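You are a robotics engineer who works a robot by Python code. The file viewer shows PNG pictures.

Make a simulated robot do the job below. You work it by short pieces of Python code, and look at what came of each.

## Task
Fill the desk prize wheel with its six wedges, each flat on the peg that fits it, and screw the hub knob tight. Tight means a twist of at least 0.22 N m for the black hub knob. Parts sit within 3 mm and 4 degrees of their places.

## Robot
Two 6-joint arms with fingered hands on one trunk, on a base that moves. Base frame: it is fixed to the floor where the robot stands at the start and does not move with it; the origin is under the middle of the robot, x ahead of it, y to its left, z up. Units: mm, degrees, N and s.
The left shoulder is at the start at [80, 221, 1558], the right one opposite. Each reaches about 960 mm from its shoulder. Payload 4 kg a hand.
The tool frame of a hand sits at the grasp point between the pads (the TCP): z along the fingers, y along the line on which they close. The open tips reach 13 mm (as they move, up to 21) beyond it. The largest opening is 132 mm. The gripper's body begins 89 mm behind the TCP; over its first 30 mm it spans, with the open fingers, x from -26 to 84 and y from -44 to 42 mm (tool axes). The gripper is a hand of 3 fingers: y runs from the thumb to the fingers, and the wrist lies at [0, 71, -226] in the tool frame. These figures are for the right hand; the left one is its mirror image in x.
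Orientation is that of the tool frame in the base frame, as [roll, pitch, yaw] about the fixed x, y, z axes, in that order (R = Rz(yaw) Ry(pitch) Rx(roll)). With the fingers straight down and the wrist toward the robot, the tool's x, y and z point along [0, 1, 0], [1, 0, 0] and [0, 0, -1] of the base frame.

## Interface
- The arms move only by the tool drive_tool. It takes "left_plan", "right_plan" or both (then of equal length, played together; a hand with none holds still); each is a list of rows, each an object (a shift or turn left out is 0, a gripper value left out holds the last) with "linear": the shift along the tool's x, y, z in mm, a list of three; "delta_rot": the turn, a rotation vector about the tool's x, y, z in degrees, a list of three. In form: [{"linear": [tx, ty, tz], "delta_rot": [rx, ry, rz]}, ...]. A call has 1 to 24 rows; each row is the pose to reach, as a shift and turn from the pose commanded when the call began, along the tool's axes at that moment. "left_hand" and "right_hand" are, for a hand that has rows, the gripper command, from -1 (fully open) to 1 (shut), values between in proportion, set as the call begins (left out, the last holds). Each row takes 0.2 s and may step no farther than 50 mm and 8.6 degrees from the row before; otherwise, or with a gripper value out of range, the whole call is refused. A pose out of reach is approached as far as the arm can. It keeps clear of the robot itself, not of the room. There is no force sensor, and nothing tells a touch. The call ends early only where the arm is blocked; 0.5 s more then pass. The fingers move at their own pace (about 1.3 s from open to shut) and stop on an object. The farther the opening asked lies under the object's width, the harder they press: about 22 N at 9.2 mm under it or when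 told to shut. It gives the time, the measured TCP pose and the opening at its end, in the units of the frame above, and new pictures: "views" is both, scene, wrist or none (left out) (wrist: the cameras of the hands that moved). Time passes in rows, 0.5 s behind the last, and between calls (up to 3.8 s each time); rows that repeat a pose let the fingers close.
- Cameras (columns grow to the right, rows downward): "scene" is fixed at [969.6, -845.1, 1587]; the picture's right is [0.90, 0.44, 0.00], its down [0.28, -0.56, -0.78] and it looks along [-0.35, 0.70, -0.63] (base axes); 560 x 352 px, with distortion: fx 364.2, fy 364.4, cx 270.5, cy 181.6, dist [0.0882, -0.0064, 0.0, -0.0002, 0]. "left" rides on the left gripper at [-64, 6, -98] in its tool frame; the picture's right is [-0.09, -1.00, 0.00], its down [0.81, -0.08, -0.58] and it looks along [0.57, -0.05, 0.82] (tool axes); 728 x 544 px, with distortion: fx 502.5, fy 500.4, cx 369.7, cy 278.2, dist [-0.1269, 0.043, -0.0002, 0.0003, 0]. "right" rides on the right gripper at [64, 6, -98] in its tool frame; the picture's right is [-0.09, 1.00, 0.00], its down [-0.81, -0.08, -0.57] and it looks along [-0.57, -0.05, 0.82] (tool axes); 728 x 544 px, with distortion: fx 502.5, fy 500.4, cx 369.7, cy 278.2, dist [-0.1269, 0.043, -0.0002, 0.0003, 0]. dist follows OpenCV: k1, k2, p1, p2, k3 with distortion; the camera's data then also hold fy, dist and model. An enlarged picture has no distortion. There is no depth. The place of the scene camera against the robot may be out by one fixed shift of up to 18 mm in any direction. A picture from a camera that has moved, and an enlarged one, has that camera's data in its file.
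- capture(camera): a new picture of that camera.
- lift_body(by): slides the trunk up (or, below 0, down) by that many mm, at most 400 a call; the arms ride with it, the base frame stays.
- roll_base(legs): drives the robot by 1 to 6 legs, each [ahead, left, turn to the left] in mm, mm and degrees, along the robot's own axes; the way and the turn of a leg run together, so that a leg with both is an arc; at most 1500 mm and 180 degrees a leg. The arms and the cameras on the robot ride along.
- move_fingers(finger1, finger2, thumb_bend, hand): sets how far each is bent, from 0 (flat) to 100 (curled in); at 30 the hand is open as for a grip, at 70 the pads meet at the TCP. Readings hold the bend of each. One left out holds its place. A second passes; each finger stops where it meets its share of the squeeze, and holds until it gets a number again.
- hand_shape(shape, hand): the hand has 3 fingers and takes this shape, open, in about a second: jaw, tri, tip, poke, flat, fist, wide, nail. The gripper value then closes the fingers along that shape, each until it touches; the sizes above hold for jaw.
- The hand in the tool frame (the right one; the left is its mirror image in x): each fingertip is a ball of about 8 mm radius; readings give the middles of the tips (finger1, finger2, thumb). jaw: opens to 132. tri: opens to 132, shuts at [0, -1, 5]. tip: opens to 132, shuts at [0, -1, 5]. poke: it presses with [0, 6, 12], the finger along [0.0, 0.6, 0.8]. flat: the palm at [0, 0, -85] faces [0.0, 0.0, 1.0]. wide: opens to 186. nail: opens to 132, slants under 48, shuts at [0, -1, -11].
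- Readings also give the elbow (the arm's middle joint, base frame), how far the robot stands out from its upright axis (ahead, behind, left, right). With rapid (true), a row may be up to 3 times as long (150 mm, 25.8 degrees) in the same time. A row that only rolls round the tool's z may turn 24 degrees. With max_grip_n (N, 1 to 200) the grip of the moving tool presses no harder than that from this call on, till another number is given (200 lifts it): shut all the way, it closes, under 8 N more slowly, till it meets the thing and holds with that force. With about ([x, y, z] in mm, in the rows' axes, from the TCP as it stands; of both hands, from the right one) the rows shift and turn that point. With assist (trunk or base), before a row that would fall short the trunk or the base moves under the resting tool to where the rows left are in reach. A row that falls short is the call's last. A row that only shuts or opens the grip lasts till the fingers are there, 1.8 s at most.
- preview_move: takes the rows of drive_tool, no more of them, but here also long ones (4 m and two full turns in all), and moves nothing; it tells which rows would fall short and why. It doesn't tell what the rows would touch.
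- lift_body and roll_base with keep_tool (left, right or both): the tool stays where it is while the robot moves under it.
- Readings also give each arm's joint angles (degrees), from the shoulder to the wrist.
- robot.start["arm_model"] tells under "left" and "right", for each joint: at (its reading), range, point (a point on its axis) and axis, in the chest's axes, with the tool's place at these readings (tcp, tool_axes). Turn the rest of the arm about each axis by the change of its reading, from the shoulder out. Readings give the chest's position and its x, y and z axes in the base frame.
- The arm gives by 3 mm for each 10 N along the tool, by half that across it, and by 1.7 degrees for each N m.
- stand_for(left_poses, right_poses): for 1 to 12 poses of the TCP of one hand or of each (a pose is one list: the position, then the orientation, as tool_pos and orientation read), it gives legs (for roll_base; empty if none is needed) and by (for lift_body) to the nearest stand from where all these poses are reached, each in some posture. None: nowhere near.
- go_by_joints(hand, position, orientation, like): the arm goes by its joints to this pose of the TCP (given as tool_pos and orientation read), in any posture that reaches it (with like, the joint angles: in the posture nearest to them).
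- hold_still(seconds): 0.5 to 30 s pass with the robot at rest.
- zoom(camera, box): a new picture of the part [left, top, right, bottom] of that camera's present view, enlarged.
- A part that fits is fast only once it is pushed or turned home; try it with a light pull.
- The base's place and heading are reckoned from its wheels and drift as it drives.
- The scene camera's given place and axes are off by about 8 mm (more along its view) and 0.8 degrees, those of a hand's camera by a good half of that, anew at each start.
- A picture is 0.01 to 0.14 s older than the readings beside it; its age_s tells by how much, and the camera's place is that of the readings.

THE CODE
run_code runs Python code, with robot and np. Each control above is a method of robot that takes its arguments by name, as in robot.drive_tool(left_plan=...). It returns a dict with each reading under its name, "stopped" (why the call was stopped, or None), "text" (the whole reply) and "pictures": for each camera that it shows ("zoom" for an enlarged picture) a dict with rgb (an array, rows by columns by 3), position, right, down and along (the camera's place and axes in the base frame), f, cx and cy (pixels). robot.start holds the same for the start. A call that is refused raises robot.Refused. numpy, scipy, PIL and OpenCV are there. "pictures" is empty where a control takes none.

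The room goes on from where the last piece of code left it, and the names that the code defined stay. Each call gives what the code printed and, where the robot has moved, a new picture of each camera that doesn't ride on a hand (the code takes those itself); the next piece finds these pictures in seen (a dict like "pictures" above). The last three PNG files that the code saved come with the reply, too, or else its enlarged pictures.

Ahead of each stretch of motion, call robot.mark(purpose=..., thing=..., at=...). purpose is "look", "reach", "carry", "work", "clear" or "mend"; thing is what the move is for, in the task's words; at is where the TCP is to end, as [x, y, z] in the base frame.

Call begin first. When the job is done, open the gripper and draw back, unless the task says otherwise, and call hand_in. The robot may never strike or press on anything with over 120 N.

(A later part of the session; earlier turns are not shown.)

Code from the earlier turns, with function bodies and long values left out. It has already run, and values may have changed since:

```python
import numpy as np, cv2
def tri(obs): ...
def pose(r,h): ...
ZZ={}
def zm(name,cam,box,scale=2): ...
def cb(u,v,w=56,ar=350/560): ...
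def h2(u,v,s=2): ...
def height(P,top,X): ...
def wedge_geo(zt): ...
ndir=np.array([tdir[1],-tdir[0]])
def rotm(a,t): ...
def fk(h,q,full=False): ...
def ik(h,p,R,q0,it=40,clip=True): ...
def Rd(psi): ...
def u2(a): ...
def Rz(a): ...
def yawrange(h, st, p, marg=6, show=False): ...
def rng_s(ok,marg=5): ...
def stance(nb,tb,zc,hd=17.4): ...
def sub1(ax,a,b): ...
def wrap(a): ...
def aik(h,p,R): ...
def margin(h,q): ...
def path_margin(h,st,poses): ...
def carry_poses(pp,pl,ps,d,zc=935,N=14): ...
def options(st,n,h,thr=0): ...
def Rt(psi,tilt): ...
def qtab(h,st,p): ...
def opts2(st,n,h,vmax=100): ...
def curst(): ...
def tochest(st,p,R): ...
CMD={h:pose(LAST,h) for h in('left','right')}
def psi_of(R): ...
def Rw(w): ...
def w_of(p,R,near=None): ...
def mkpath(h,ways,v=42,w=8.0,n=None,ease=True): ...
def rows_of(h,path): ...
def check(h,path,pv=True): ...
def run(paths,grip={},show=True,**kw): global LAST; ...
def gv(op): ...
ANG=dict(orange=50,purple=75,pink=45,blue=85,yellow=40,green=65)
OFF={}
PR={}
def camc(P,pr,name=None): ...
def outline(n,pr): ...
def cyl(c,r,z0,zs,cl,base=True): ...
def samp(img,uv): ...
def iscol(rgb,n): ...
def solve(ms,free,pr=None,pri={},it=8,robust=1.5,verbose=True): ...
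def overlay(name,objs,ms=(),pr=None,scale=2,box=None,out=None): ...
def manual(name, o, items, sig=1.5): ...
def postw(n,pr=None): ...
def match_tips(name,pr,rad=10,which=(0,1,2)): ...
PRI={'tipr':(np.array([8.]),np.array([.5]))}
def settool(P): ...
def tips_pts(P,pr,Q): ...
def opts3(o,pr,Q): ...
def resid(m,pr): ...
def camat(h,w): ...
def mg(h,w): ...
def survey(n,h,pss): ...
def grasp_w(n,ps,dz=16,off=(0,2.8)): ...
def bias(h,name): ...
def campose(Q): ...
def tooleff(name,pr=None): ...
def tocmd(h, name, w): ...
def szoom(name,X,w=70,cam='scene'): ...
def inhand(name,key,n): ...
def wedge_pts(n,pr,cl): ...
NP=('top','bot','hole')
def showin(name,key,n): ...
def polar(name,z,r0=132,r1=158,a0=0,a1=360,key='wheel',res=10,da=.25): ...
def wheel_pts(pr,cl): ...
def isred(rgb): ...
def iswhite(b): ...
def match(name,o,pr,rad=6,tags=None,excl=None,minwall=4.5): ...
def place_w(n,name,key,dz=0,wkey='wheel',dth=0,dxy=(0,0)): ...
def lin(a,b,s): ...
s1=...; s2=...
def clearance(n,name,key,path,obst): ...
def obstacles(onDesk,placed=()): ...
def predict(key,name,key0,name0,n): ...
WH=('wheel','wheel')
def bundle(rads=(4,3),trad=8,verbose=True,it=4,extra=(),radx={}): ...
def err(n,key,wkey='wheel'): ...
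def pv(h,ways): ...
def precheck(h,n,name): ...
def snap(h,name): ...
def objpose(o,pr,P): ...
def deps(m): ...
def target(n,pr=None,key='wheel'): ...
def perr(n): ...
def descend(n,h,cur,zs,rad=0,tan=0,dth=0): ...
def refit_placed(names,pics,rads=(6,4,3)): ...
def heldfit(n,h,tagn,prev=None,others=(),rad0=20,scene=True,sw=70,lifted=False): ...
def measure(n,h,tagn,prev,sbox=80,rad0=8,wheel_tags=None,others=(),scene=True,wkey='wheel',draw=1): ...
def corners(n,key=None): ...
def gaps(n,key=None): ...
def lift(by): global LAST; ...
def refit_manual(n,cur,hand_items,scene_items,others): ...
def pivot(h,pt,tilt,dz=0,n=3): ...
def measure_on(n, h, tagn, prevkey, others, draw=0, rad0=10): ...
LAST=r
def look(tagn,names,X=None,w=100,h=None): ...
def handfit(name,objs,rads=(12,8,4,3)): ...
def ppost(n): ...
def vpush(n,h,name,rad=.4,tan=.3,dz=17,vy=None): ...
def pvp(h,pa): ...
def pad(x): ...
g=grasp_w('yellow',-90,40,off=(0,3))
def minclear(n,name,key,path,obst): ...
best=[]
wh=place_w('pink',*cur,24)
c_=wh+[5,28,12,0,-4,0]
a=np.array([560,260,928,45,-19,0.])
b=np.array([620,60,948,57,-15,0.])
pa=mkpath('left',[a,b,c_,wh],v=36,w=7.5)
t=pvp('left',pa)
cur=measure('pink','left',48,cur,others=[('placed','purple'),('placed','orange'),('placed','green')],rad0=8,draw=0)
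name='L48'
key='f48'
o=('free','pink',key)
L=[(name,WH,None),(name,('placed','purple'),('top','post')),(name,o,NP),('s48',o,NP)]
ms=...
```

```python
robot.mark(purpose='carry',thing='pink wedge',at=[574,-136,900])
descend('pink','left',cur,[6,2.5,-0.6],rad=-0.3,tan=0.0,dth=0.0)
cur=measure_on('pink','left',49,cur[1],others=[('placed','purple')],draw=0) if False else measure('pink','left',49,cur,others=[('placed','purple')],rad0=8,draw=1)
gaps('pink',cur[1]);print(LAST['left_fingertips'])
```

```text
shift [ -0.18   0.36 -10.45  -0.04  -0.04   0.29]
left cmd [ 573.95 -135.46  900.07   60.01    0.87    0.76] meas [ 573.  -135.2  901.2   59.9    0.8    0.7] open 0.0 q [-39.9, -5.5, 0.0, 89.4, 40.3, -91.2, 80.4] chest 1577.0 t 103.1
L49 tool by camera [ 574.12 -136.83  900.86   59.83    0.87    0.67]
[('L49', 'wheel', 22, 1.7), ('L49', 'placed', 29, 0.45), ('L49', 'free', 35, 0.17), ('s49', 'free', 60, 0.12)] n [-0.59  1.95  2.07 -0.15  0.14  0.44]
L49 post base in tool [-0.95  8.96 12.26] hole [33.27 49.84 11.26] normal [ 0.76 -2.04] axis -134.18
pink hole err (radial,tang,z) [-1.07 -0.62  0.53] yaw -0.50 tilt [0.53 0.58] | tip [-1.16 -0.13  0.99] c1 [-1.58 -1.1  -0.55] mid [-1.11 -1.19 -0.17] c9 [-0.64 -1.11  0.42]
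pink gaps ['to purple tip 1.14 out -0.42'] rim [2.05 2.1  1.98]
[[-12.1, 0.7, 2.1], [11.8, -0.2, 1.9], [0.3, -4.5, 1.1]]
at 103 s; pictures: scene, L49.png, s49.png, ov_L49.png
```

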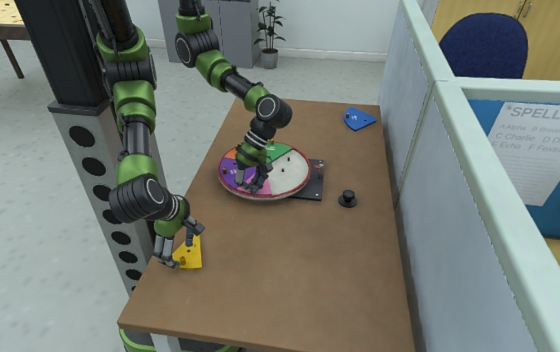

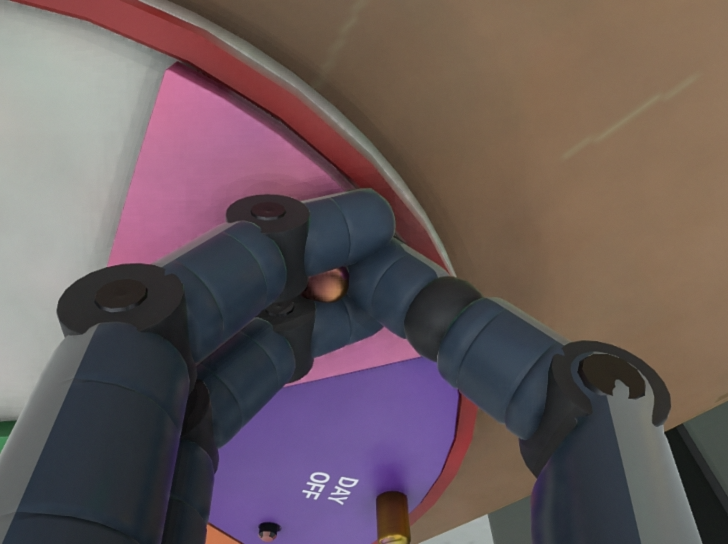

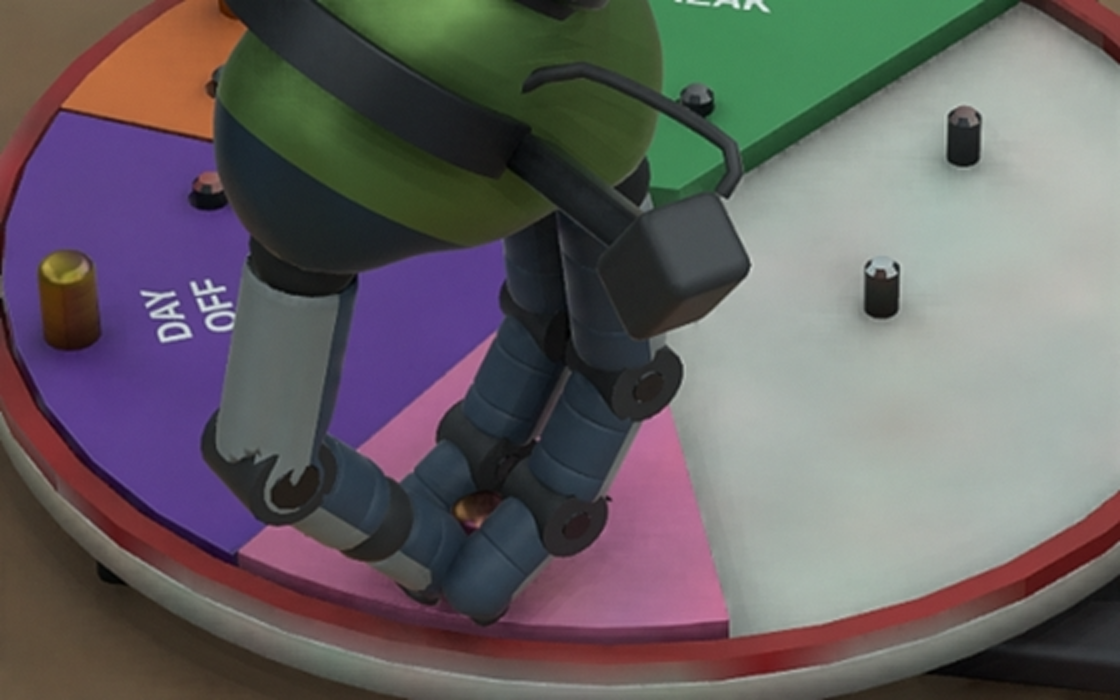

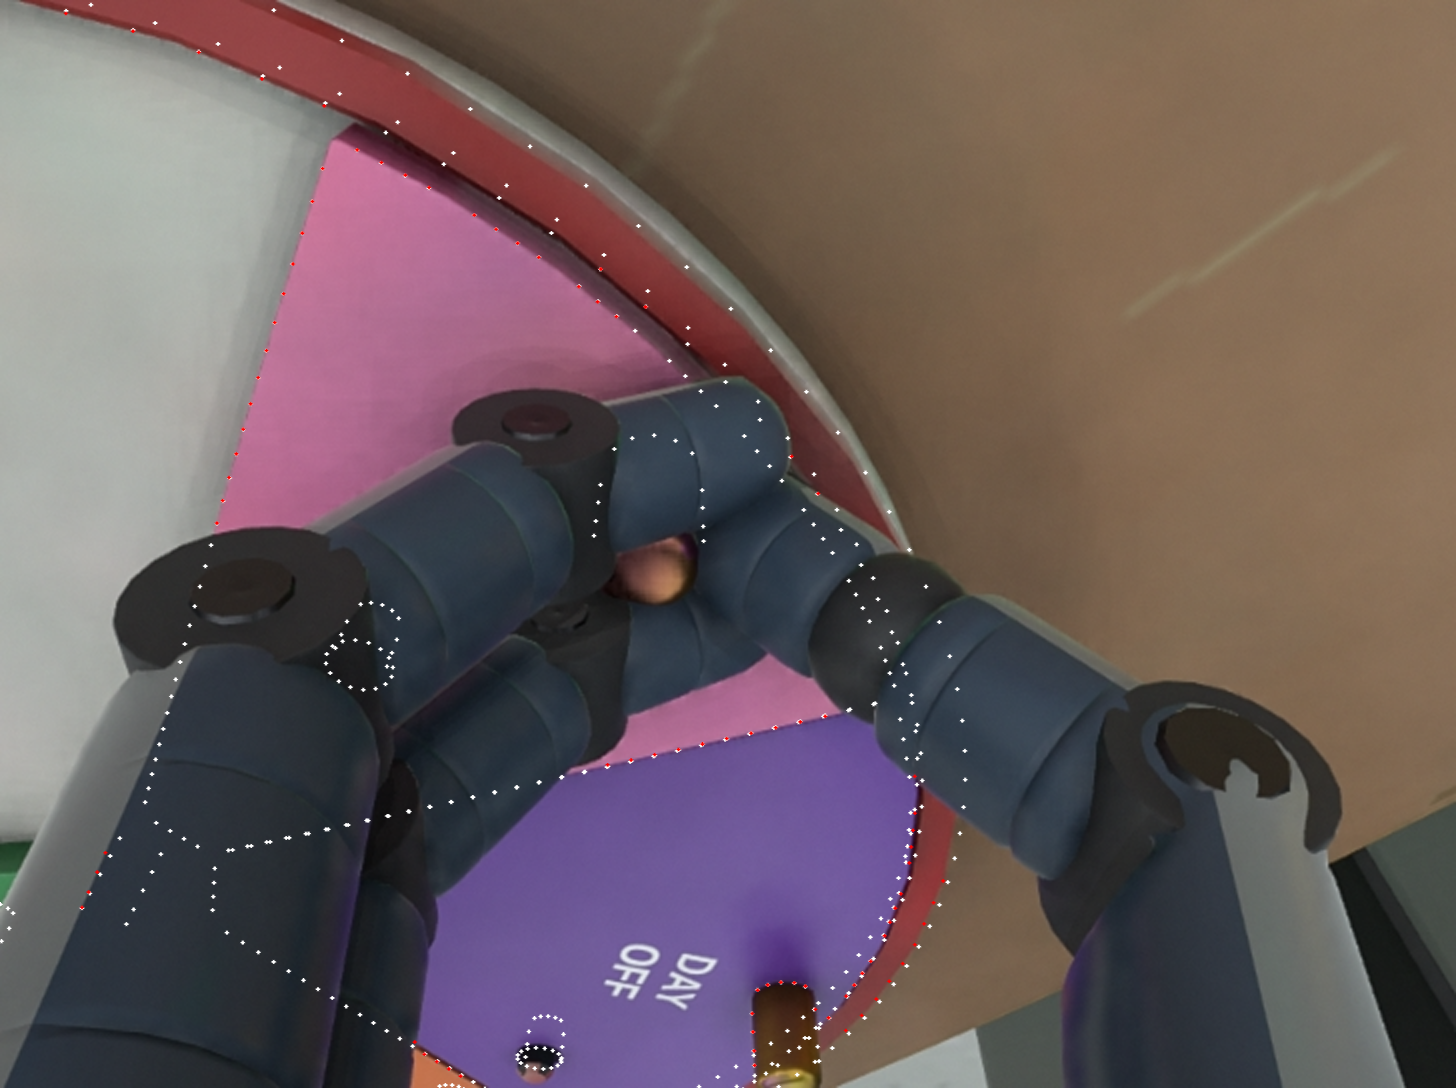

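```python
print(LAST['right_fingertips'],LAST['right_opening'],LAST['left_fingertips'])
print([k for k in LAST.keys()])
for k,P in ZZ.items():
    if 'tips' in P: print(k,np.round(P['tips'],1).tolist())
szoom('s49b',np.r_[target('pink')[0]+np.r_[125*u2(258),0]],32)
```

```text
[[12.0, 30.4, 4.6], [-12.3, 29.9, 5.7], [1.0, -31.6, 4.1]] 45.3 [[-12.1, 0.7, 2.1], [11.8, -0.2, 1.9], [0.3, -4.5, 1.1]]
['stopped', 'text', 'time_s', 'left_tool_pos', 'left_orientation', 'left_opening', 'left_shape', 'left_bend', 'left_fingertips', 'left_joint angles', 'left_elbow', 'right_tool_pos', 'right_orientation', 'right_opening', 'right_shape', 'right_bend', 'right_fingertips', 'right_joint angles', 'right_elbow', "left joints allow a turn about the tool's z of", 'trunk travel left (down, up)', 'robot x, y, heading', 'stands out', 'chest position', 'chest axes', 'pictures']
L1 [[-12.1, 74.5, 4.8], [12.1, 74.5, 4.8], [-0.3, -75.0, 4.2]]
R1 [[12.1, 74.5, 4.8], [-12.1, 74.5, 4.8], [0.3, -75.0, 4.2]]
R2 [[12.1, 74.5, 4.8], [-12.1, 74.5, 4.8], [0.3, -75.0, 4.2]]
R3 [[11.1, 52.8, 5.6], [-12.1, 52.3, 5.8], [-0.5, -54.0, 3.1]]
R4 [[11.4, 26.5, 4.5], [-11.9, 27.0, 4.8], [0.1, -28.7, 4.5]]
R5 [[12.7, 2.6, 1.1], [-12.4, 3.6, 2.4], [0.2, -2.9, -0.1]]
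R6 [[12.7, 2.6, 1.1], [-12.4, 3.6, 2.4], [0.2, -2.9, -0.1]]
R7 [[11.5, 2.1, 1.7], [-12.8, 3.4, 3.1], [-0.1, -2.0, 0.1]]
R8 [[11.5, 2.1, 1.7], [-12.8, 3.4, 3.1], [-0.1, -2.0, 0.1]]
R9 [[11.5, 2.1, 1.7], [-12.8, 3.4, 3.1], [-0.1, -2.0, 0.1]]
R10 [[11.5, 2.1, 1.7], [-12.1, 2.9, 1.2], [-0.1, -2.0, 0.1]]
R11 [[11.0, 10.0, 1.5], [-11.6, 5.4, 3.6], [-0.2, -38.9, 3.1]]
R12 [[12.1, 34.6, 2.2], [-12.2, 2.3, 1.4], [-0.7, -34.1, 2.7]]
R13 [[12.3, 28.2, 6.3], [-12.5, 29.6, 4.9], [0.1, -30.1, 4.3]]
L14 [[-11.8, 53.4, 5.3], [12.4, 53.5, 4.7], [0.3, -53.5, 3.6]]
L15 [[-11.7, 28.3, 5.0], [12.0, 27.8, 5.2], [-0.1, -28.9, 4.5]]
L16 [[-12.8, 5.0, 3.4], [12.1, 10.8, 5.2], [-0.3, -7.8, 3.0]]
L17 [[-12.3, 3.5, 3.2], [12.0, 11.0, 5.6], [-0.2, -7.1, 3.1]]
L18 [[-12.2, 0.0, 2.1], [11.6, 5.2, 3.9], [0.2, -3.4, 2.0]]
L19 [[-12.2, 0.0, 2.1], [12.3, 3.4, 4.3], [-0.2, -3.3, 0.6]]
L20 [[-12.2, 0.0, 2.1], [12.3, 3.4, 4.3], [-0.2, -3.3, 0.6]]
L21 [[-12.2, 0.0, 2.1], [12.3, 3.4, 4.3], [-0.2, -3.3, 0.6]]
L22 [[-12.2, 0.0, 2.1], [12.3, 3.4, 4.3], [-0.2, -3.3, 0.6]]
L23 [[-11.9, 7.5, 3.7], [12.4, 6.3, 5.2], [0.1, -32.6, 4.7]]
L24 [[-11.9, 9.9, 3.7], [12.4, 6.3, 5.2], [0.1, -32.6, 4.7]]
L25 [[-13.0, 8.3, 3.4], [11.8, 24.8, 5.3], [0.1, -32.6, 4.7]]
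L26 [[-12.0, 8.9, 6.5], [12.3, 36.6, 6.0], [0.1, -32.6, 4.7]]
L27 [[-12.3, 29.7, 5.0], [11.7, 29.2, 4.8], [0.0, -30.3, 4.4]]
R28 [[12.3, 28.2, 6.3], [-12.5, 29.6, 4.9], [0.1, -30.1, 4.3]]
R29 [[12.3, 28.2, 6.3], [-12.5, 29.6, 4.9], [0.1, -30.1, 4.3]]
R30 [[11.9, 1.9, 2.9], [-11.6, 9.9, 5.0], [0.3, -3.7, 0.9]]
R31 [[12.5, 1.0, 2.8], [-11.2, 8.5, 3.9], [-0.2, -2.3, 1.4]]
R32 [[12.5, 1.0, 2.8], [-12.4, 7.2, 4.1], [-0.2, -2.3, 1.4]]
_ [[-12.1, 0.7, 2.1], [11.8, -0.2, 1.9], [0.3, -4.5, 1.1]]
R33 [[12.5, 1.0, 2.8], [-12.4, 7.2, 4.1], [-0.2, -2.3, 1.4]]
R34 [[12.5, 1.0, 2.8], [-12.4, 7.2, 4.1], [-0.2, -2.3, 1.4]]
R35 [[12.5, 1.0, 2.8], [-12.4, 7.2, 4.1], [-0.2, -2.3, 1.4]]
R36 [[12.5, 1.0, 2.8], [-12.1, 5.6, 3.1], [-0.2, -2.3, 1.4]]
R37 [[12.5, 1.0, 2.8], [-12.1, 5.6, 3.1], [-0.2, -2.3, 1.4]]
R38 [[12.5, 1.0, 2.8], [-12.1, 5.6, 3.1], [-0.2, -2.3, 1.4]]
R39 [[12.5, 1.0, 2.8], [-12.1, 5.6, 3.1], [-0.2, -2.3, 1.4]]
R40 [[11.8, 2.5, 2.8], [-12.5, 5.3, 2.9], [0.6, -1.1, 1.3]]
R41 [[12.2, 33.1, 7.4], [-12.2, -5.5, -1.5], [-0.8, -32.2, 3.2]]
R42 [[11.6, 32.9, 5.1], [-11.6, 34.0, 5.1], [-0.3, -34.3, 3.6]]
R43 [[11.6, 32.9, 5.1], [-11.6, 34.0, 5.1], [-0.3, -34.3, 3.6]]
L44 [[-12.3, 29.7, 5.0], [11.7, 29.2, 4.8], [0.0, -30.3, 4.4]]
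L45 [[-12.1, 2.8, 3.4], [12.3, 1.0, 2.3], [-0.5, -5.8, 0.7]]
L46 [[-11.8, 2.5, 3.5], [11.8, -0.2, 1.9], [0.3, -4.5, 1.1]]
L47 [[-11.8, 2.5, 3.5], [11.8, -0.2, 1.9], [0.3, -4.5, 1.1]]
L48 [[-11.8, 2.5, 3.5], [11.8, -0.2, 1.9], [0.3, -4.5, 1.1]]
L49 [[-12.1, 0.7, 2.1], [11.8, -0.2, 1.9], [0.3, -4.5, 1.1]]
at 103 s; pictures: s49b.png
```

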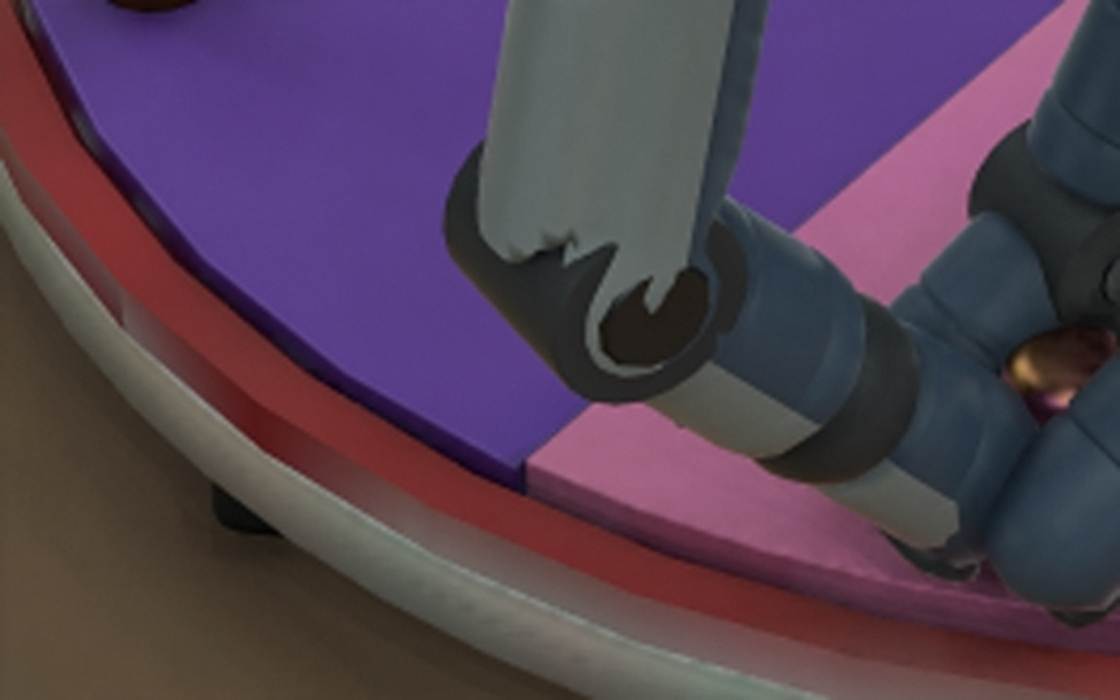

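```python
w0=w_of(*CMD['left'],near=60)
robot.mark(purpose='clear',thing='pink wedge',at=list(w0[:3]+[0,0,4]))
run({'left':[w0+[0,0,1.0,0,0,0],w0+[0,0,2.5,0,0,0],w0+[0,0,3.5,0,0,0],w0+[0,0,4,0,0,0]]},grip={'left':gv(50)})
print(LAST['left_fingertips'])
PR['p_pink']=np.r_[PR[cur[1]][:2],PR[cur[1]][5]]
look(50,['pink','purple'],X=target('pink')[0]+np.r_[60*u2(284),10],w=80,h='left')
gaps('pink')
```

```text
left cmd [ 573.95 -135.46  904.07   60.01    0.87    0.76] meas [ 573.9  -135.8   904.2    59.81    0.9     0.8 ] open 50.0 q [-39.8, -5.5, 0.0, 89.8, 40.3, -91.6, 80.6] chest 1577.3 t 104.5
[[-12.5, 33.8, 5.5], [11.8, 34.1, 4.4], [-0.7, -33.7, 4.0]]
L50 tool by camera [ 573.42 -136.79  905.43   59.86    0.86    0.74]
[('s50', 76)] pink hole err (radial,tang,z) [-0.54  0.41  0.  ] yaw 2.91 tilt [0. 0.] | tip [ 0.07 -2.39  0.  ] c1 [2.27 3.31 0.  ] mid [-0.43  3.77  0.  ] c9 [-3.1   3.17  0.  ]
[('s50', 52)] purple hole err (radial,tang,z) [ 0.4  -0.56  0.  ] yaw 0.68 tilt [0. 0.] | tip [ 0.06 -1.4   0.  ] c1 [ 0.92 -0.26  0.  ] mid [-0.08  0.07  0.  ] c9 [-1.08 -0.27  0.  ]
pink gaps ['to purple tip 0.21 out 4.90'] rim [0.02 1.3  2.53]
at 105 s; pictures: scene, s50.png, L50.png
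```

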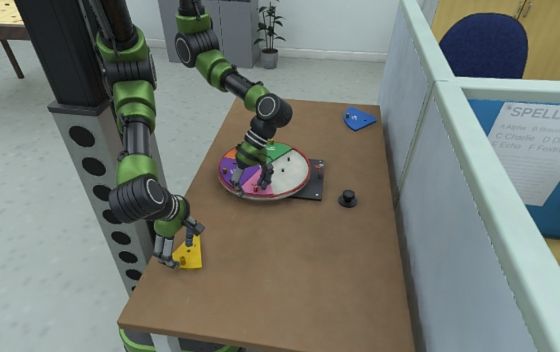

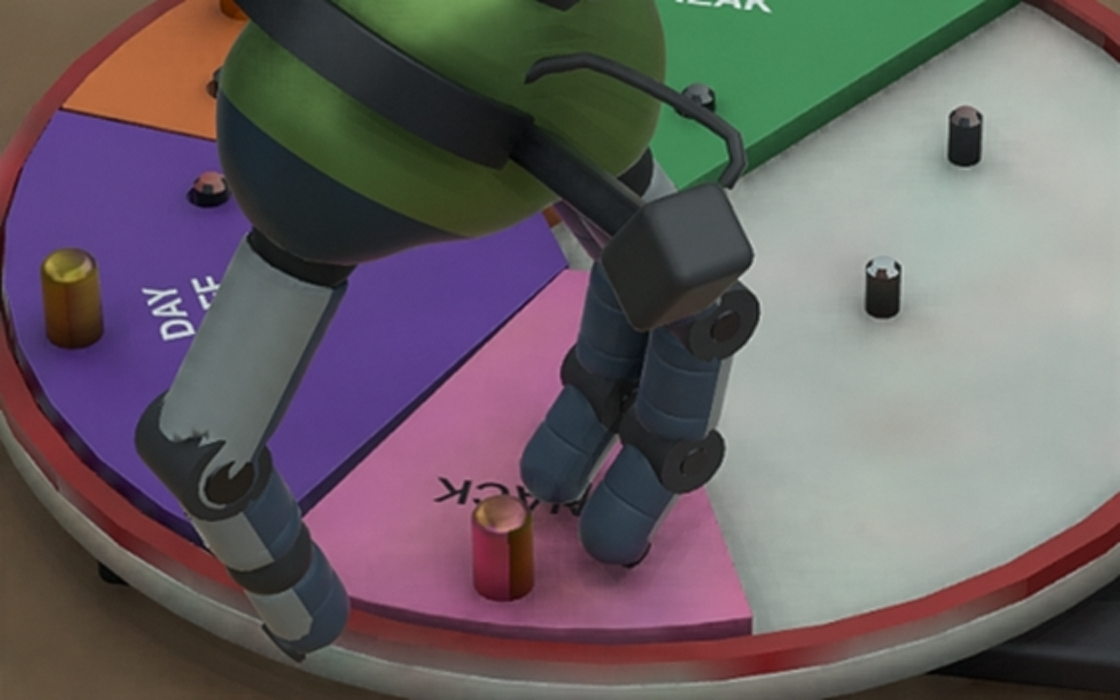

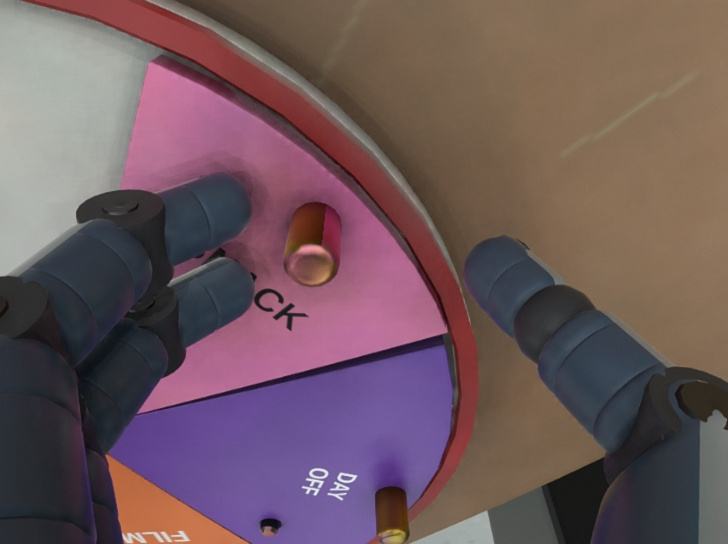

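```python
ms=handfit('L50',[WH,('placed','pink'),('placed','purple')])
overlay('L50',[WH,('placed','pink'),('placed','purple')],ms)
p,R=tooleff('L50');print(R.T@(ppost('pink')-p))
pa=vpush('pink','left','L50',rad=0.0,tan=1.0,dz=17)
print(w_of(*CMD['left'],near=60));[print(x) for x in pa]
# has the wheel itself moved?
PR['wheel2']=PR['wheel'].copy()
for rad in (5,3,3):
    m=match('s50',('wheel','wheel2'),PR,rad,None);solve([m],['wheel2'],verbose=False)
print(PR['wheel2'],PR['wheel'],len(m['uv']))
PR['wheel2']=PR['wheel'].copy()
for rad in (5,3,3):
    m=match('s49',('wheel','wheel2'),PR,rad,None);solve([m],['wheel2'],verbose=False)
print(PR['wheel2'],len(m['uv']))
PR['wheel2']=PR['wheel'].copy()
for rad in (5,3,3):
    m=match('s47',('wheel','wheel2'),PR,rad,None);solve([m],['wheel2'],verbose=False)
print(PR['wheel2'],len(m['uv']))
```

```text
[('wheel', 36, 0.38), ('pink', 65, 0.18), ('purple', 66, 0.29)] n [-0.33  0.38  2.32  0.12  0.12  0.03]
[-3.53 11.77 15.34]
[ 573.95 -135.46  904.07   60.01    0.87    0.76]
[ 570.18 -148.7   905.5    60.02   -0.09    0.15]
[ 568.64 -150.36  905.5    60.02   -0.09    0.15]
[ 567.86 -150.73  905.5    60.02   -0.09    0.15]
[ 567.47 -150.91  905.5    60.02   -0.09    0.15]
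[546.99  -6.32 880.78 136.68] [546.64  -5.78 880.29 136.72] 74
[546.92  -6.24 880.68 136.68] 77
[546.94  -6.33 880.75 136.66] 77
at 105 s; pictures: ov_L50.png
```

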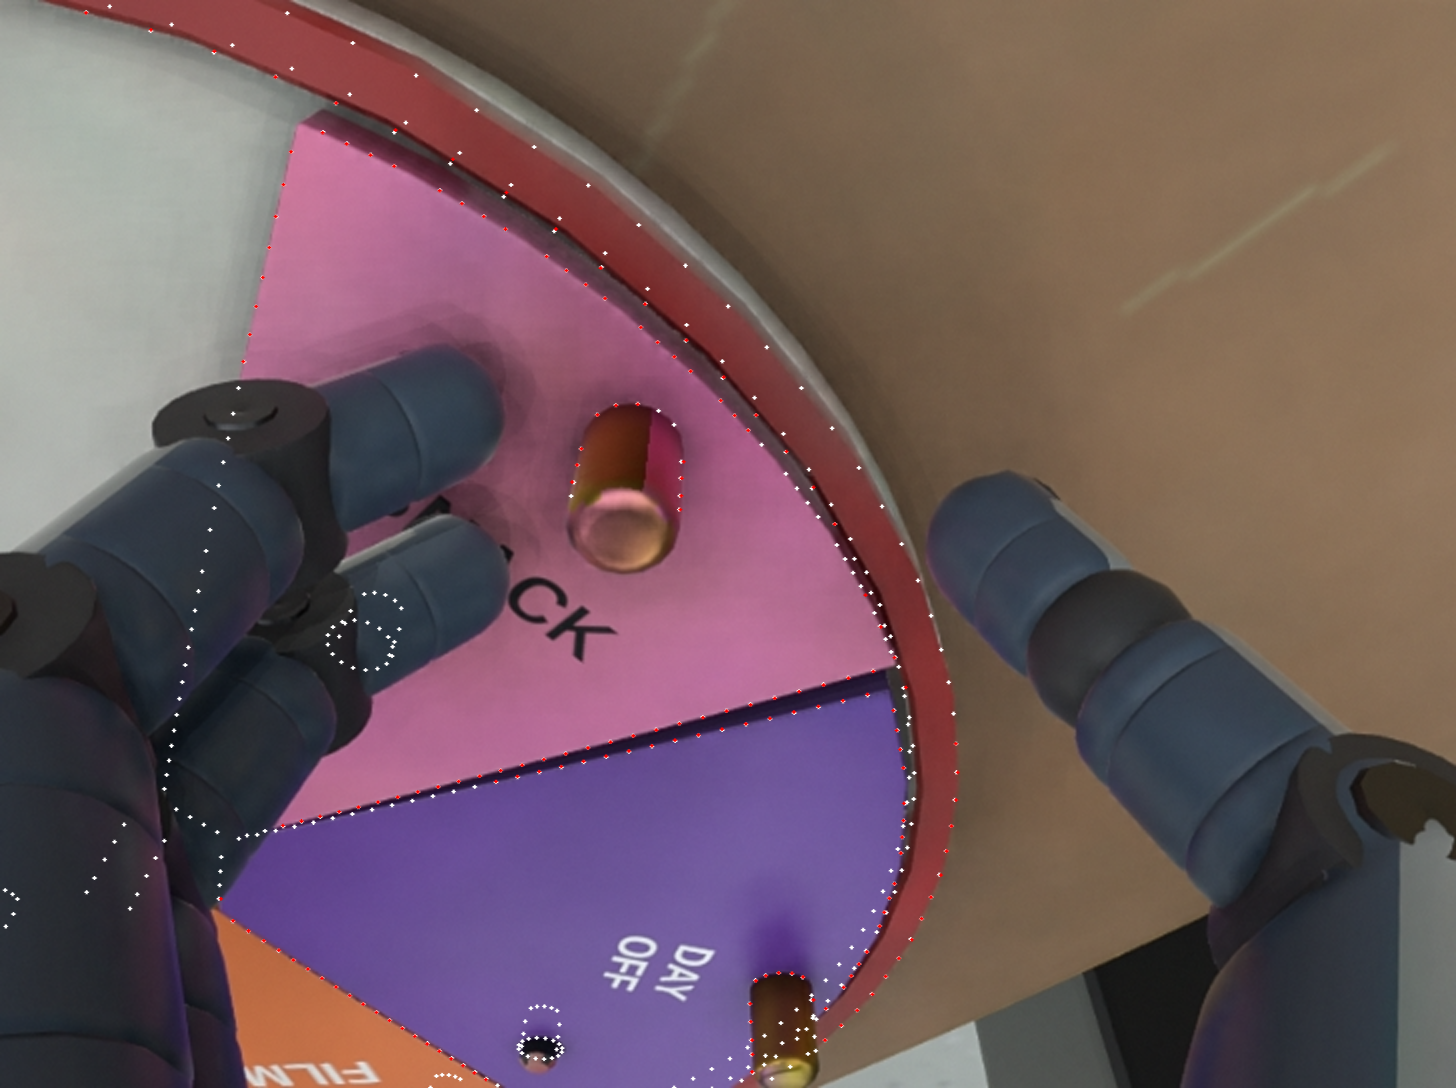

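```python
robot.mark(purpose='mend',thing='pink wedge',at=list(pa[-1][:3]))
w0=w_of(*CMD['left'],near=60)
run({'left':[lin(w0,pa[0],.6)]+pa})
look(51,['pink','purple'],X=target('pink')[0]+np.r_[60*u2(284),10],w=80,h='left')
gaps('pink')
```

```text
left cmd [ 567.47 -150.91  905.5    60.02   -0.09    0.15] meas [ 565.8 -151.6  906.2   59.8    0.     0.3] open 50.0 q [-43.2, -6.0, 0.0, 90.9, 39.8, -89.3, 83.2] chest 1577.3 t 105.8
L51 tool by camera [ 566.88 -153.1   906.18   60.01    0.08    0.15]
[('s51', 81)] pink hole err (radial,tang,z) [ 0.64 -0.48  0.  ] yaw 0.79 tilt [0. 0.] | tip [ 0.8  -1.25  0.  ] c1 [1.42 0.3  0.  ] mid [0.69 0.43 0.  ] c9 [-0.04  0.29  0.  ]
[('s51', 27)] purple hole err (radial,tang,z) [ 0.4  -0.65  0.  ] yaw 0.62 tilt [0. 0.] | tip [ 0.09 -1.41  0.  ] c1 [ 0.88 -0.38  0.  ] mid [-0.03 -0.08  0.  ] c9 [-0.94 -0.39  0.  ]
pink gaps ['to purple tip 1.59 out 1.97'] rim [-0.29  0.23  0.85]
at 106 s; pictures: scene, s51.png, L51.png
```

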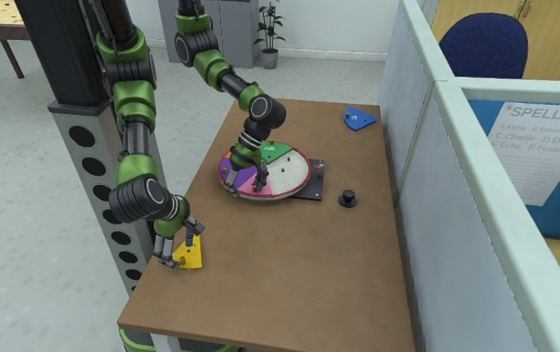

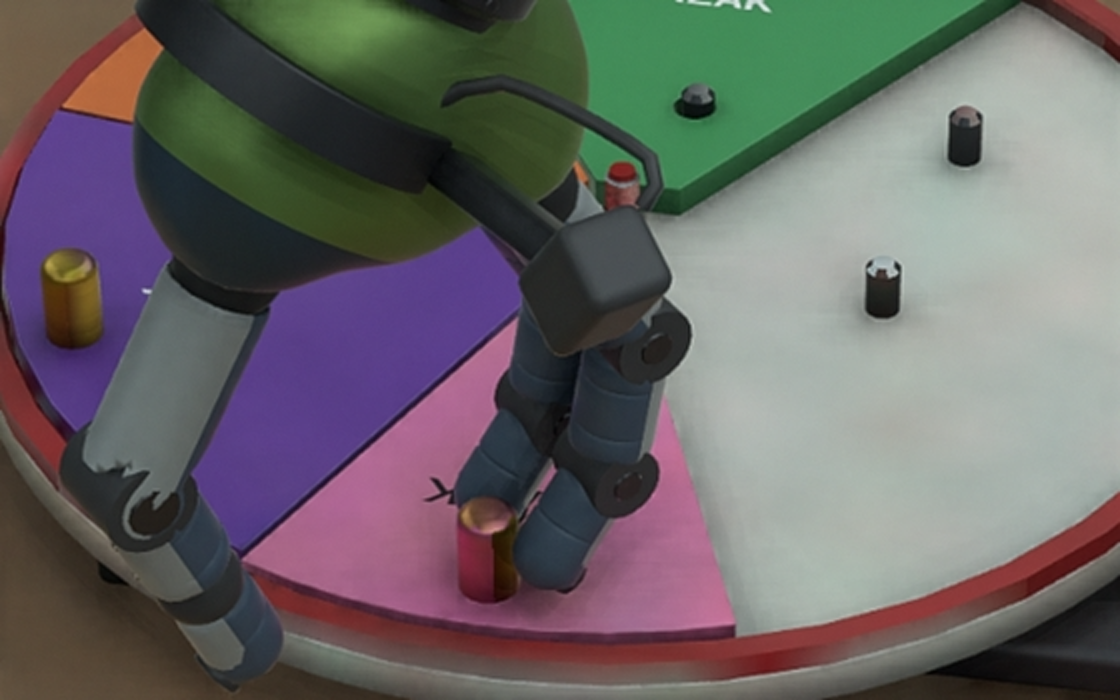

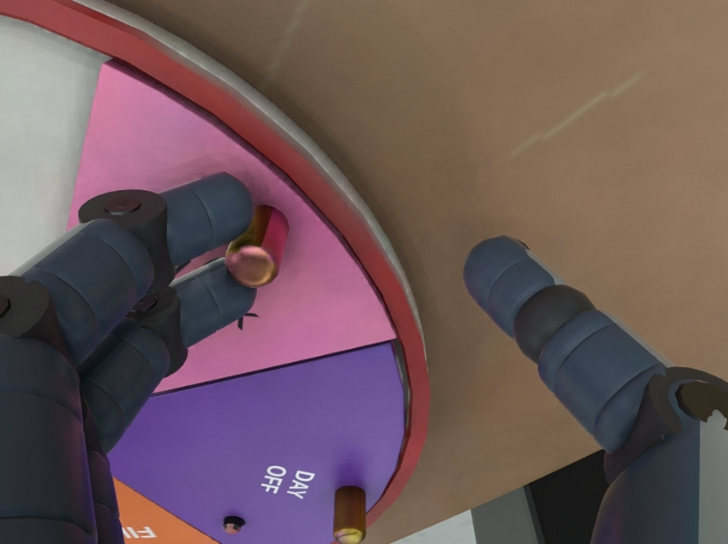

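```python
print(ANG,OFF)
survey('blue','left',range(-180,180,15))
print(postw('blue'),ndir, postw('blue')[:2]@ndir)
print(robot.start['arm_model']['left'])
```

```text
{'orange': 50, 'purple': 75, 'pink': 45, 'blue': 85, 'yellow': 40, 'green': 65} {'orange': 25.0, 'purple': 87.5, 'pink': 147.5, 'blue': 212.5, 'yellow': 275.0, 'green': 327.5}
-180 hole px [624. 236.] pick 35.1 [ 35.  29.  37.  43. -48. 103.] place psi -32 -4.2 [ -33.   13.   68.  -12. -119.  -19.] hover -8.5
-165 hole px [598. 291.] pick 41.3 [ 33.  26.  43.  35. -41. 123.] place psi -17 -5.6 [ -31.   14.   67.   -3. -121.   -5.] hover -10.1
-150 hole px [562. 335.] pick 25.3 [ 31.  24.  47.  22. -34. 147.] place psi -2 -5.3 [ -28.   13.   67.    6. -120.   10.] hover -9.8
-135 hole px [518. 370.] pick -4.4 [ 29.  23.  48.   2. -31. 176.] place psi 13 -3.3 [ -26.   13.   68.   15. -118.   24.] hover -7.5
-120 hole px [469. 395.] pick 19.0 [  27.   23.   47.  -18.  -33. -153.] place psi 28 0.5 [ -24.   11.   70.   23. -115.   38.] hover -3.5
-105 hole px [417. 410.] pick 42.3 [  25.   25.   44.  -33.  -39. -128.] place psi 43 5.8 [ -22.    9.   73.   30. -109.   50.] hover 2.1
-90 hole px [364. 415.] pick 36.8 [  23.   28.   39.  -42.  -47. -108.] place psi 58 12.5 [ -21.    7.   76.   35. -103.   63.] hover 9.0
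-75 hole px [310. 411.] pick 27.2 [ 22.  34.  29. -46. -54. -90.] place psi 73 20.4 [-20.   4.  80.  39. -95.  74.] hover 17.1
-60 hole px [257. 397.] pick None None place psi 88 29.2 [-19.   1.  83.  40. -86.  86.] hover 26.1
-45 hole px [208. 373.] pick None None place psi 103 38.9 [-20.  -2.  86.  40. -76.  98.] hover 35.7
-30 hole px [163. 340.] pick None None place psi 118 48.8 [-21.  -5.  89.  37. -66. 111.] hover 45.5
-15 hole px [125. 295.] pick None None place psi 133 44.9 [-23.  -7.  91.  31. -57. 127.] hover 42.5
0 hole px [ 98. 241.] pick None None place psi 148 25.0 [-26.  -8.  93.  21. -49. 147.] hover 23.2
15 hole px [ 85. 178.] pick None None place psi 163 0.7 [-29.  -9.  93.   6. -45. 171.] hover 0.1
30 hole px [ 92. 109.] pick None None place psi 178 9.2 [ -32.   -9.   93.  -11.  -46. -163.] hover 8.2
45 hole px [124.  40.] pick None None place psi -167 32.2 [ -35.   -8.   92.  -25.  -51. -140.] hover 30.1
60 hole px [181. -22.] pick None None place psi -152 50.7 [ -38.   -6.   90.  -33.  -60. -121.] hover 48.2
75 hole px [261. -65.] pick None None place psi -137 45.5 [ -40.   -4.   88.  -38.  -70. -106.] hover 42.3
90 hole px [356. -81.] pick None None place psi -122 35.6 [-40.  -1.  85. -40. -79. -94.] hover 32.4
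105 hole px [451. -67.] pick None None place psi -107 26.2 [-41.   2.  82. -40. -89. -82.] hover 23.0
120 hole px [533. -25.] pick None None place psi -92 17.6 [-40.   5.  79. -37. -97. -70.] hover 14.3
135 hole px [592.  36.] pick None None place psi -77 10.1 [ -39.    7.   75.  -33. -105.  -59.] hover 6.5
150 hole px [625. 104.] pick None None place psi -62 3.9 [ -37.   10.   72.  -28. -111.  -46.] hover 0.0
165 hole px [634. 173.] pick 23.9 [ 36.  36.  26.  47. -55.  86.] place psi -47 -1.0 [ -35.   12.   70.  -21. -116.  -33.] hover -5.1
[680.17 460.93 858.09] [0.95 0.3 ] 786.750732417454
{'at': [35.44, 39.25, 0.0, 43.65, -24.23, -115.09, -39.41], 'range': [[-107.0, 107.0], [-66.0, 124.0], [0.0, 0.0], [2.0, 147.0], [-164.0, 164.0], [-115.0, 115.0], [-172.0, 172.0]], 'point': [[75.1, 221.1, 103.9], [75.4, 221.1, 0.3], [133.7, 262.3, -86.6], [293.4, 375.6, -265.4], [378.2, 435.9, -316.4], [566.4, 569.7, -344.6], [521.6, 569.6, -398.5]], 'axis': [[-0.0029, 0.0002, 1.0], [0.5798, -0.8148, 0.0018], [0.0, 0.0, 0.0], [0.5798, -0.8148, 0.0018], [-0.8089, -0.5753, 0.1214], [0.4886, -0.7725, -0.4057], [0.6392, 0.0005, 0.769]], 'slides': [False, False, False, False, False, False, False], 'tcp': [496.7, 569.6, -570.6], 'tool_axes': [[-0.0004, 1.0, -0.0003], [1.0, 0.0004, 0.0046], [0.0046, -0.0003, -1.0]]}
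at 106 s; pictures: none, as the robot has not moved
```

```python
def mgz(h,w,dz):
    w=np.r_[w,np.zeros(6-len(w))];qs=aik(h,*tochest(dz,np.array(w[:3]),Rw(w)))
    return (None,None) if not qs else (round(float(margin(h,qs[0])),1),qs[0].round(0))
n='blue';h='left';pp=postw(n);d=PR['d_'+n];c,th=target(n);pl=c+np.r_[PR['geo'][4]*u2(th),0]
for dz in (-30,-60,-100):
    print('dz',dz)
    for ps in (-60,-45,-30,-15,0,15):
        p2=float(wrap(ps+th-d[2]));w=grasp_w(n,ps)
        print(ps,'pick',*mgz(h,w,dz),'place psi %.0f'%p2,*mgz(h,np.r_[pl+[0,0,16],p2],dz),'hover',mgz(h,np.r_[pl+[0,0,45],p2],dz)[0],'wrist n %.0f'%((w[:2]+71*u2(ps))@ndir+55))
for k in ['f6','f7','f19','f20','f31','f32']:
    nm=[x for x in ('R'+k[1:],'L'+k[1:]) if x in ZZ][0];showin(nm,k,{'f6':'purple','f7':'purple','f19':'orange','f20':'orange','f31':'green','f32':'green'}[k])
```

```text
dz -30
-60 pick None None place psi 88 29.2 [-19.   1.  83.  40. -86.  86.] hover 25.4 wrist n 857
-45 pick None None place psi 103 38.9 [-20.  -2.  86.  40. -76.  98.] hover 35.0 wrist n 873
-30 pick None None place psi 118 48.8 [-21.  -5.  89.  37. -66. 111.] hover 44.9 wrist n 888
-15 pick None None place psi 133 44.9 [-23.  -7.  91.  31. -57. 127.] hover 42.1 wrist n 899
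0 pick None None place psi 148 25.0 [-26.  -8.  93.  21. -49. 147.] hover 22.9 wrist n 907
15 pick None None place psi 163 0.7 [-29.  -9.  93.   6. -45. 171.] hover 0.0 wrist n 910
dz -60
-60 pick None None place psi 88 29.2 [-19.   1.  83.  40. -86.  86.] hover 25.4 wrist n 857
-45 pick None None place psi 103 38.9 [-20.  -2.  86.  40. -76.  98.] hover 35.0 wrist n 873
-30 pick None None place psi 118 48.8 [-21.  -5.  89.  37. -66. 111.] hover 44.9 wrist n 888
-15 pick None None place psi 133 44.9 [-23.  -7.  91.  31. -57. 127.] hover 42.1 wrist n 899
0 pick None None place psi 148 25.0 [-26.  -8.  93.  21. -49. 147.] hover 22.9 wrist n 907
15 pick None None place psi 163 0.7 [-29.  -9.  93.   6. -45. 171.] hover 0.0 wrist n 910
dz -100
-60 pick None None place psi 88 29.2 [-19.   1.  83.  40. -86.  86.] hover 25.4 wrist n 857
-45 pick None None place psi 103 38.9 [-20.  -2.  86.  40. -76.  98.] hover 35.0 wrist n 873
-30 pick None None place psi 118 48.8 [-21.  -5.  89.  37. -66. 111.] hover 44.9 wrist n 888
-15 pick None None place psi 133 44.9 [-23.  -7.  91.  31. -57. 127.] hover 42.1 wrist n 899
0 pick None None place psi 148 25.0 [-26.  -8.  93.  21. -49. 147.] hover 22.9 wrist n 907
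15 pick None None place psi 163 0.7 [-29.  -9.  93.   6. -45. 171.] hover 0.0 wrist n 910
R6 post base in tool [ 0.34  8.58 10.71] hole [55.64 23.83 11.51] normal [-0.07  3.25] axis -120.11
R7 post base in tool [ 0.27  8.99 11.03] hole [55.43 24.67 12.62] normal [0.51 4.  ] axis -119.64
L19 post base in tool [-1.51 10.4  12.62] hole [ 3.55 44.37 11.97] normal [ 3.49 -1.6 ] axis -148.0
L20 post base in tool [-1.3  10.78 12.52] hole [ 3.67 44.74 11.37] normal [ 3.82 -2.49] axis -147.81
R31 post base in tool [ 2.83  9.96 13.75] hole [-73.53  17.84  27.12] normal [-9.88 -0.01] axis -0.66
R32 post base in tool [ 3.06 10.85 13.5 ] hole [-73.48  16.49  26.97] normal [-10.09  -2.44] axis 1.02
at 106 s; pictures: none, as the robot has not moved
```

```python
def mgz(h,w,dz):
    w=np.r_[w,np.zeros(6-len(w))];qs=aik(h,*tochest(0,np.array(w[:3])-[0,0,dz],Rw(w)))
    return (None,None) if not qs else (round(float(margin(h,qs[0])),1),qs[0].round(0))
for dz in (-30,-60,-100,-150):
    print('dz',dz)
    for ps in (-60,-45,-30,-15,0):
        p2=float(wrap(ps+th-d[2]));w=grasp_w(n,ps)
        print(ps,'pick',*mgz(h,w,dz),'place psi %.0f'%p2,*mgz(h,np.r_[pl+[0,0,16],p2],dz),'hover',mgz(h,np.r_[pl+[0,0,45],p2],dz)[0],'wrist n %.0f'%((w[:2]+71*u2(ps))@ndir+55))
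```

```text
dz -30
-60 pick 32.6 [ 22.  34.  35. -43. -68. -83.] place psi 88 25.3 [-19.   0.  89.  40. -90.  89.] hover 21.5 wrist n 857
-45 pick None None place psi 103 34.9 [-20.  -3.  92.  39. -80. 101.] hover 31.1 wrist n 873
-30 pick None None place psi 118 44.7 [-21.  -5.  95.  36. -70. 114.] hover 40.8 wrist n 888
-15 pick None None place psi 133 42.0 [-23.  -8.  97.  30. -61. 130.] hover 39.3 wrist n 899
0 pick None None place psi 148 22.8 [-26.  -9.  98.  19. -54. 149.] hover 20.9 wrist n 907
dz -60
-60 pick 41.2 [ 22.  30.  47. -41. -74. -89.] place psi 88 21.4 [-19.  -0.  94.  40. -94.  92.] hover 17.7 wrist n 857
-45 pick 34.4 [ 22.  35.  38. -41. -81. -75.] place psi 103 31.0 [-20.  -3.  97.  39. -84. 104.] hover 27.2 wrist n 873
-30 pick 22.6 [ 22.  42.  25. -37. -85. -61.] place psi 118 40.6 [-21.  -6. 100.  35. -74. 117.] hover 36.7 wrist n 888
-15 pick None None place psi 133 39.3 [-23.  -8. 102.  28. -65. 133.] hover 36.8 wrist n 899
0 pick None None place psi 148 20.9 [-26.  -9. 104.  18. -58. 151.] hover 19.2 wrist n 907
dz -100
-60 pick 34.7 [ 22.  28.  58. -40. -80. -95.] place psi 88 16.3 [-19.  -0. 101.  41. -99.  97.] hover 12.7 wrist n 857
-45 pick 27.0 [ 22.  32.  51. -40. -88. -82.] place psi 103 25.8 [-20.  -3. 104.  38. -89. 108.] hover 22.0 wrist n 873
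-30 pick 20.5 [ 22.  36.  44. -37. -95. -68.] place psi 118 35.1 [-21.  -6. 107.  34. -80. 121.] hover 31.1 wrist n 888
-15 pick 15.8 [ 23.  41.  34. -33. -99. -54.] place psi 133 35.9 [-23.  -8. 109.  27. -71. 136.] hover 33.6 wrist n 899
0 pick 14.9 [  24.   48.   21.  -26. -100.  -40.] place psi 148 18.6 [-26.  -9. 110.  17. -65. 153.] hover 17.0 wrist n 907
dz -150
-60 pick 27.8 [  22.   27.   68.  -39.  -87. -101.] place psi 88 10.1 [ -19.    1.  108.   42. -105.  102.] hover 6.5 wrist n 857
-45 pick 19.7 [ 22.  30.  62. -40. -95. -88.] place psi 103 19.3 [-20.  -2. 111.  39. -96. 114.] hover 15.4 wrist n 873
-30 pick 12.3 [  22.   34.   56.  -38. -103.  -75.] place psi 118 28.1 [-21.  -4. 114.  34. -87. 126.] hover 24.0 wrist n 888
-15 pick 6.0 [  23.   37.   50.  -34. -109.  -61.] place psi 133 31.0 [-23.  -7. 116.  26. -79. 140.] hover 27.2 wrist n 899
0 pick 1.2 [  24.   41.   44.  -28. -114.  -47.] place psi 148 16.0 [-26.  -8. 118.  16. -73. 156.] hover 14.5 wrist n 907
at 106 s; pictures: none, as the robot has not moved
```

```python
def margins(h,pa,dz=0):
    out=[]
    for x in pa:
        m,q=mgz(h,x,dz)
        out.append(-50 if m is None else m)
    return np.array(out)
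def wristn(h,pa):
    sx=-1 if h=='left' else 1
    return np.array([max((x[:3]+Rw(x)@[0,71,-226])[:2]@ndir+55,(x[:3]+Rw(x)@[sx*84,6,-98])[:2]@ndir+20) for x in pa])
for ps in (-95,-88,-80,-76):
    p2=ps+147.8
    print(ps,'pick',mgz('left',grasp_w('blue',ps,14),0),'hov',mgz('left',grasp_w('blue',ps,45),0)[0],[ (ty,mgz('left',np.r_[pl+[0,0,12],p2,0,ty],0)[0],mgz('left',np.r_[pl+[0,0,42],p2,0,ty],0)[0]) for ty in (-10,-5,0,5,10)])
print(Rw(np.r_[0,0,0,60,0,10])@[1,0,0])
w0=w_of(*CMD['left'],near=60)
g=grasp_w('blue',-84,14);gh=g+[0,0,26,0,0,0]
s1=w0+np.r_[4*u2(60),3,0,0,0];s2=w0+np.r_[12*u2(60),32,0,-1,0]
best=[]
rng=np.random.default_rng(0)
for it in range(500):
    a=np.r_[rng.uniform(600,720),rng.uniform(0,200),rng.uniform(925,945),rng.uniform(20,58),rng.uniform(-14,0),0]
    b=np.r_[rng.uniform(620,720),rng.uniform(250,420),rng.uniform(905,930),rng.uniform(-50,20),rng.uniform(-14,0),0]
    pa=mkpath('left',[s1,s2,a,b,gh],v=44,w=8)
    m=margins('left',pa).min();wn=wristn('left',pa).max()
    if wn<885: best.append((min(m,8)-0.35*len(pa)+0.1*(a[4]+b[4]),m,len(pa),wn,a,b))
best.sort(key=lambda t:-t[0])
for t in best[:5]:print(t)
```

```text
-95 pick (37.0, array([  24.,   28.,   39.,  -40.,  -43., -113.])) hov 48.8 [(-10, 14.7, 10.5), (-5, 12.6, 8.3), (0, 10.7, 6.3), (5, 9.0, 4.4), (10, 7.5, 2.7)]
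-88 pick (33.8, array([  24.,   30.,   36.,  -43.,  -47., -104.])) hov 46.5 [(-10, 18.7, 14.6), (-5, 16.3, 12.1), (0, 14.0, 9.7), (5, 12.0, 7.5), (10, 10.3, 5.6)]
-80 pick (28.9, array([ 23.,  33.,  31., -46., -51., -95.])) hov 43.4 [(-10, 23.6, 19.7), (-5, 20.8, 16.7), (0, 18.2, 14.0), (5, 15.8, 11.5), (10, 13.7, 9.3)]
-76 pick (25.6, array([ 23.,  35.,  28., -47., -52., -90.])) hov 41.6 [(-10, 26.2, 22.3), (-5, 23.2, 19.2), (0, 20.3, 16.2), (5, 17.8, 13.5), (10, 15.6, 11.2)]
[-0.85  0.49  0.17]
Traceback (most recent call last):
  File "code109", line 15, in <module>
    g=grasp_w('blue',-84,14);gh=g+[0,0,26,0,0,0]
                                ~^~~~~~~~~~~~~~~
ValueError: operands could not be broadcast together with shapes (4,) (6,)
at 106 s; pictures: none, as the robot has not moved
```

```python
g=np.r_[grasp_w('blue',-86,14),0,0];gh=g+[0,0,26,0,0,0]
s1=w0+np.r_[4*u2(60),3,0,0,0];s2=w0+np.r_[12*u2(60),32,0,-1,0]
best=[]
rng=np.random.default_rng(0)
for it in range(700):
    a=np.r_[rng.uniform(600,720),rng.uniform(0,200),rng.uniform(925,945),rng.uniform(10,58),rng.uniform(-16,0),0]
    b=np.r_[rng.uniform(620,720),rng.uniform(250,420),rng.uniform(905,930),rng.uniform(-50,20),rng.uniform(-16,0),0]
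    pa=mkpath('left',[s1,s2,a,b,gh],v=44,w=8)
    m=margins('left',pa).min();wn=wristn('left',pa).max()
    if wn<885: best.append((min(m,8)-0.35*len(pa)+0.1*(a[4]+b[4]),m,len(pa),wn,a,b))
best.sort(key=lambda t:-t[0])
for t in best[:6]:print(t)
```

```text
(np.float64(-7.770385056961269), np.float64(1.9), 22, np.float64(825.9818423159867), array([669.94, 138.23, 925.01,  19.09, -15.9 ,   0.  ]), array([640.9 , 358.47, 912.64, -36.39,  -3.8 ,   0.  ]))
(np.float64(-8.631332937564034), np.float64(2.0), 22, np.float64(841.1067942351691), array([714.25,  65.69, 926.6 ,  24.28, -13.92,   0.  ]), array([704.82, 298.69, 920.03, -32.09, -15.39,   0.  ]))
(np.float64(-9.166003872190979), np.float64(1.5), 22, np.float64(839.853130426369), array([704.33,  24.03, 930.18,  27.02, -15.05,   0.  ]), array([703.75, 272.93, 921.01, -30.28, -14.61,   0.  ]))
(np.float64(-9.379555135394739), np.float64(2.7), 27, np.float64(854.170445720714), array([676.63, 101.03, 925.33,  56.37, -15.78,   0.  ]), array([672.74, 323.38, 911.55,  12.3 , -10.51,   0.  ]))
(np.float64(-9.450981948880205), np.float64(0.7), 24, np.float64(825.9818423159867), array([710.37, 174.64, 926.61,  27.17, -11.95,   0.  ]), array([622.85, 419.79, 911.  , -40.85,  -5.56,   0.  ]))
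(np.float64(-9.645054542238208), np.float64(0.7), 23, np.float64(836.4811354275506), array([675.93, 132.12, 927.04,  22.59, -14.42,   0.  ]), array([711.38, 251.43, 913.78, -39.02,  -8.53,   0.  ]))
at 106 s; pictures: none, as the robot has not moved
```

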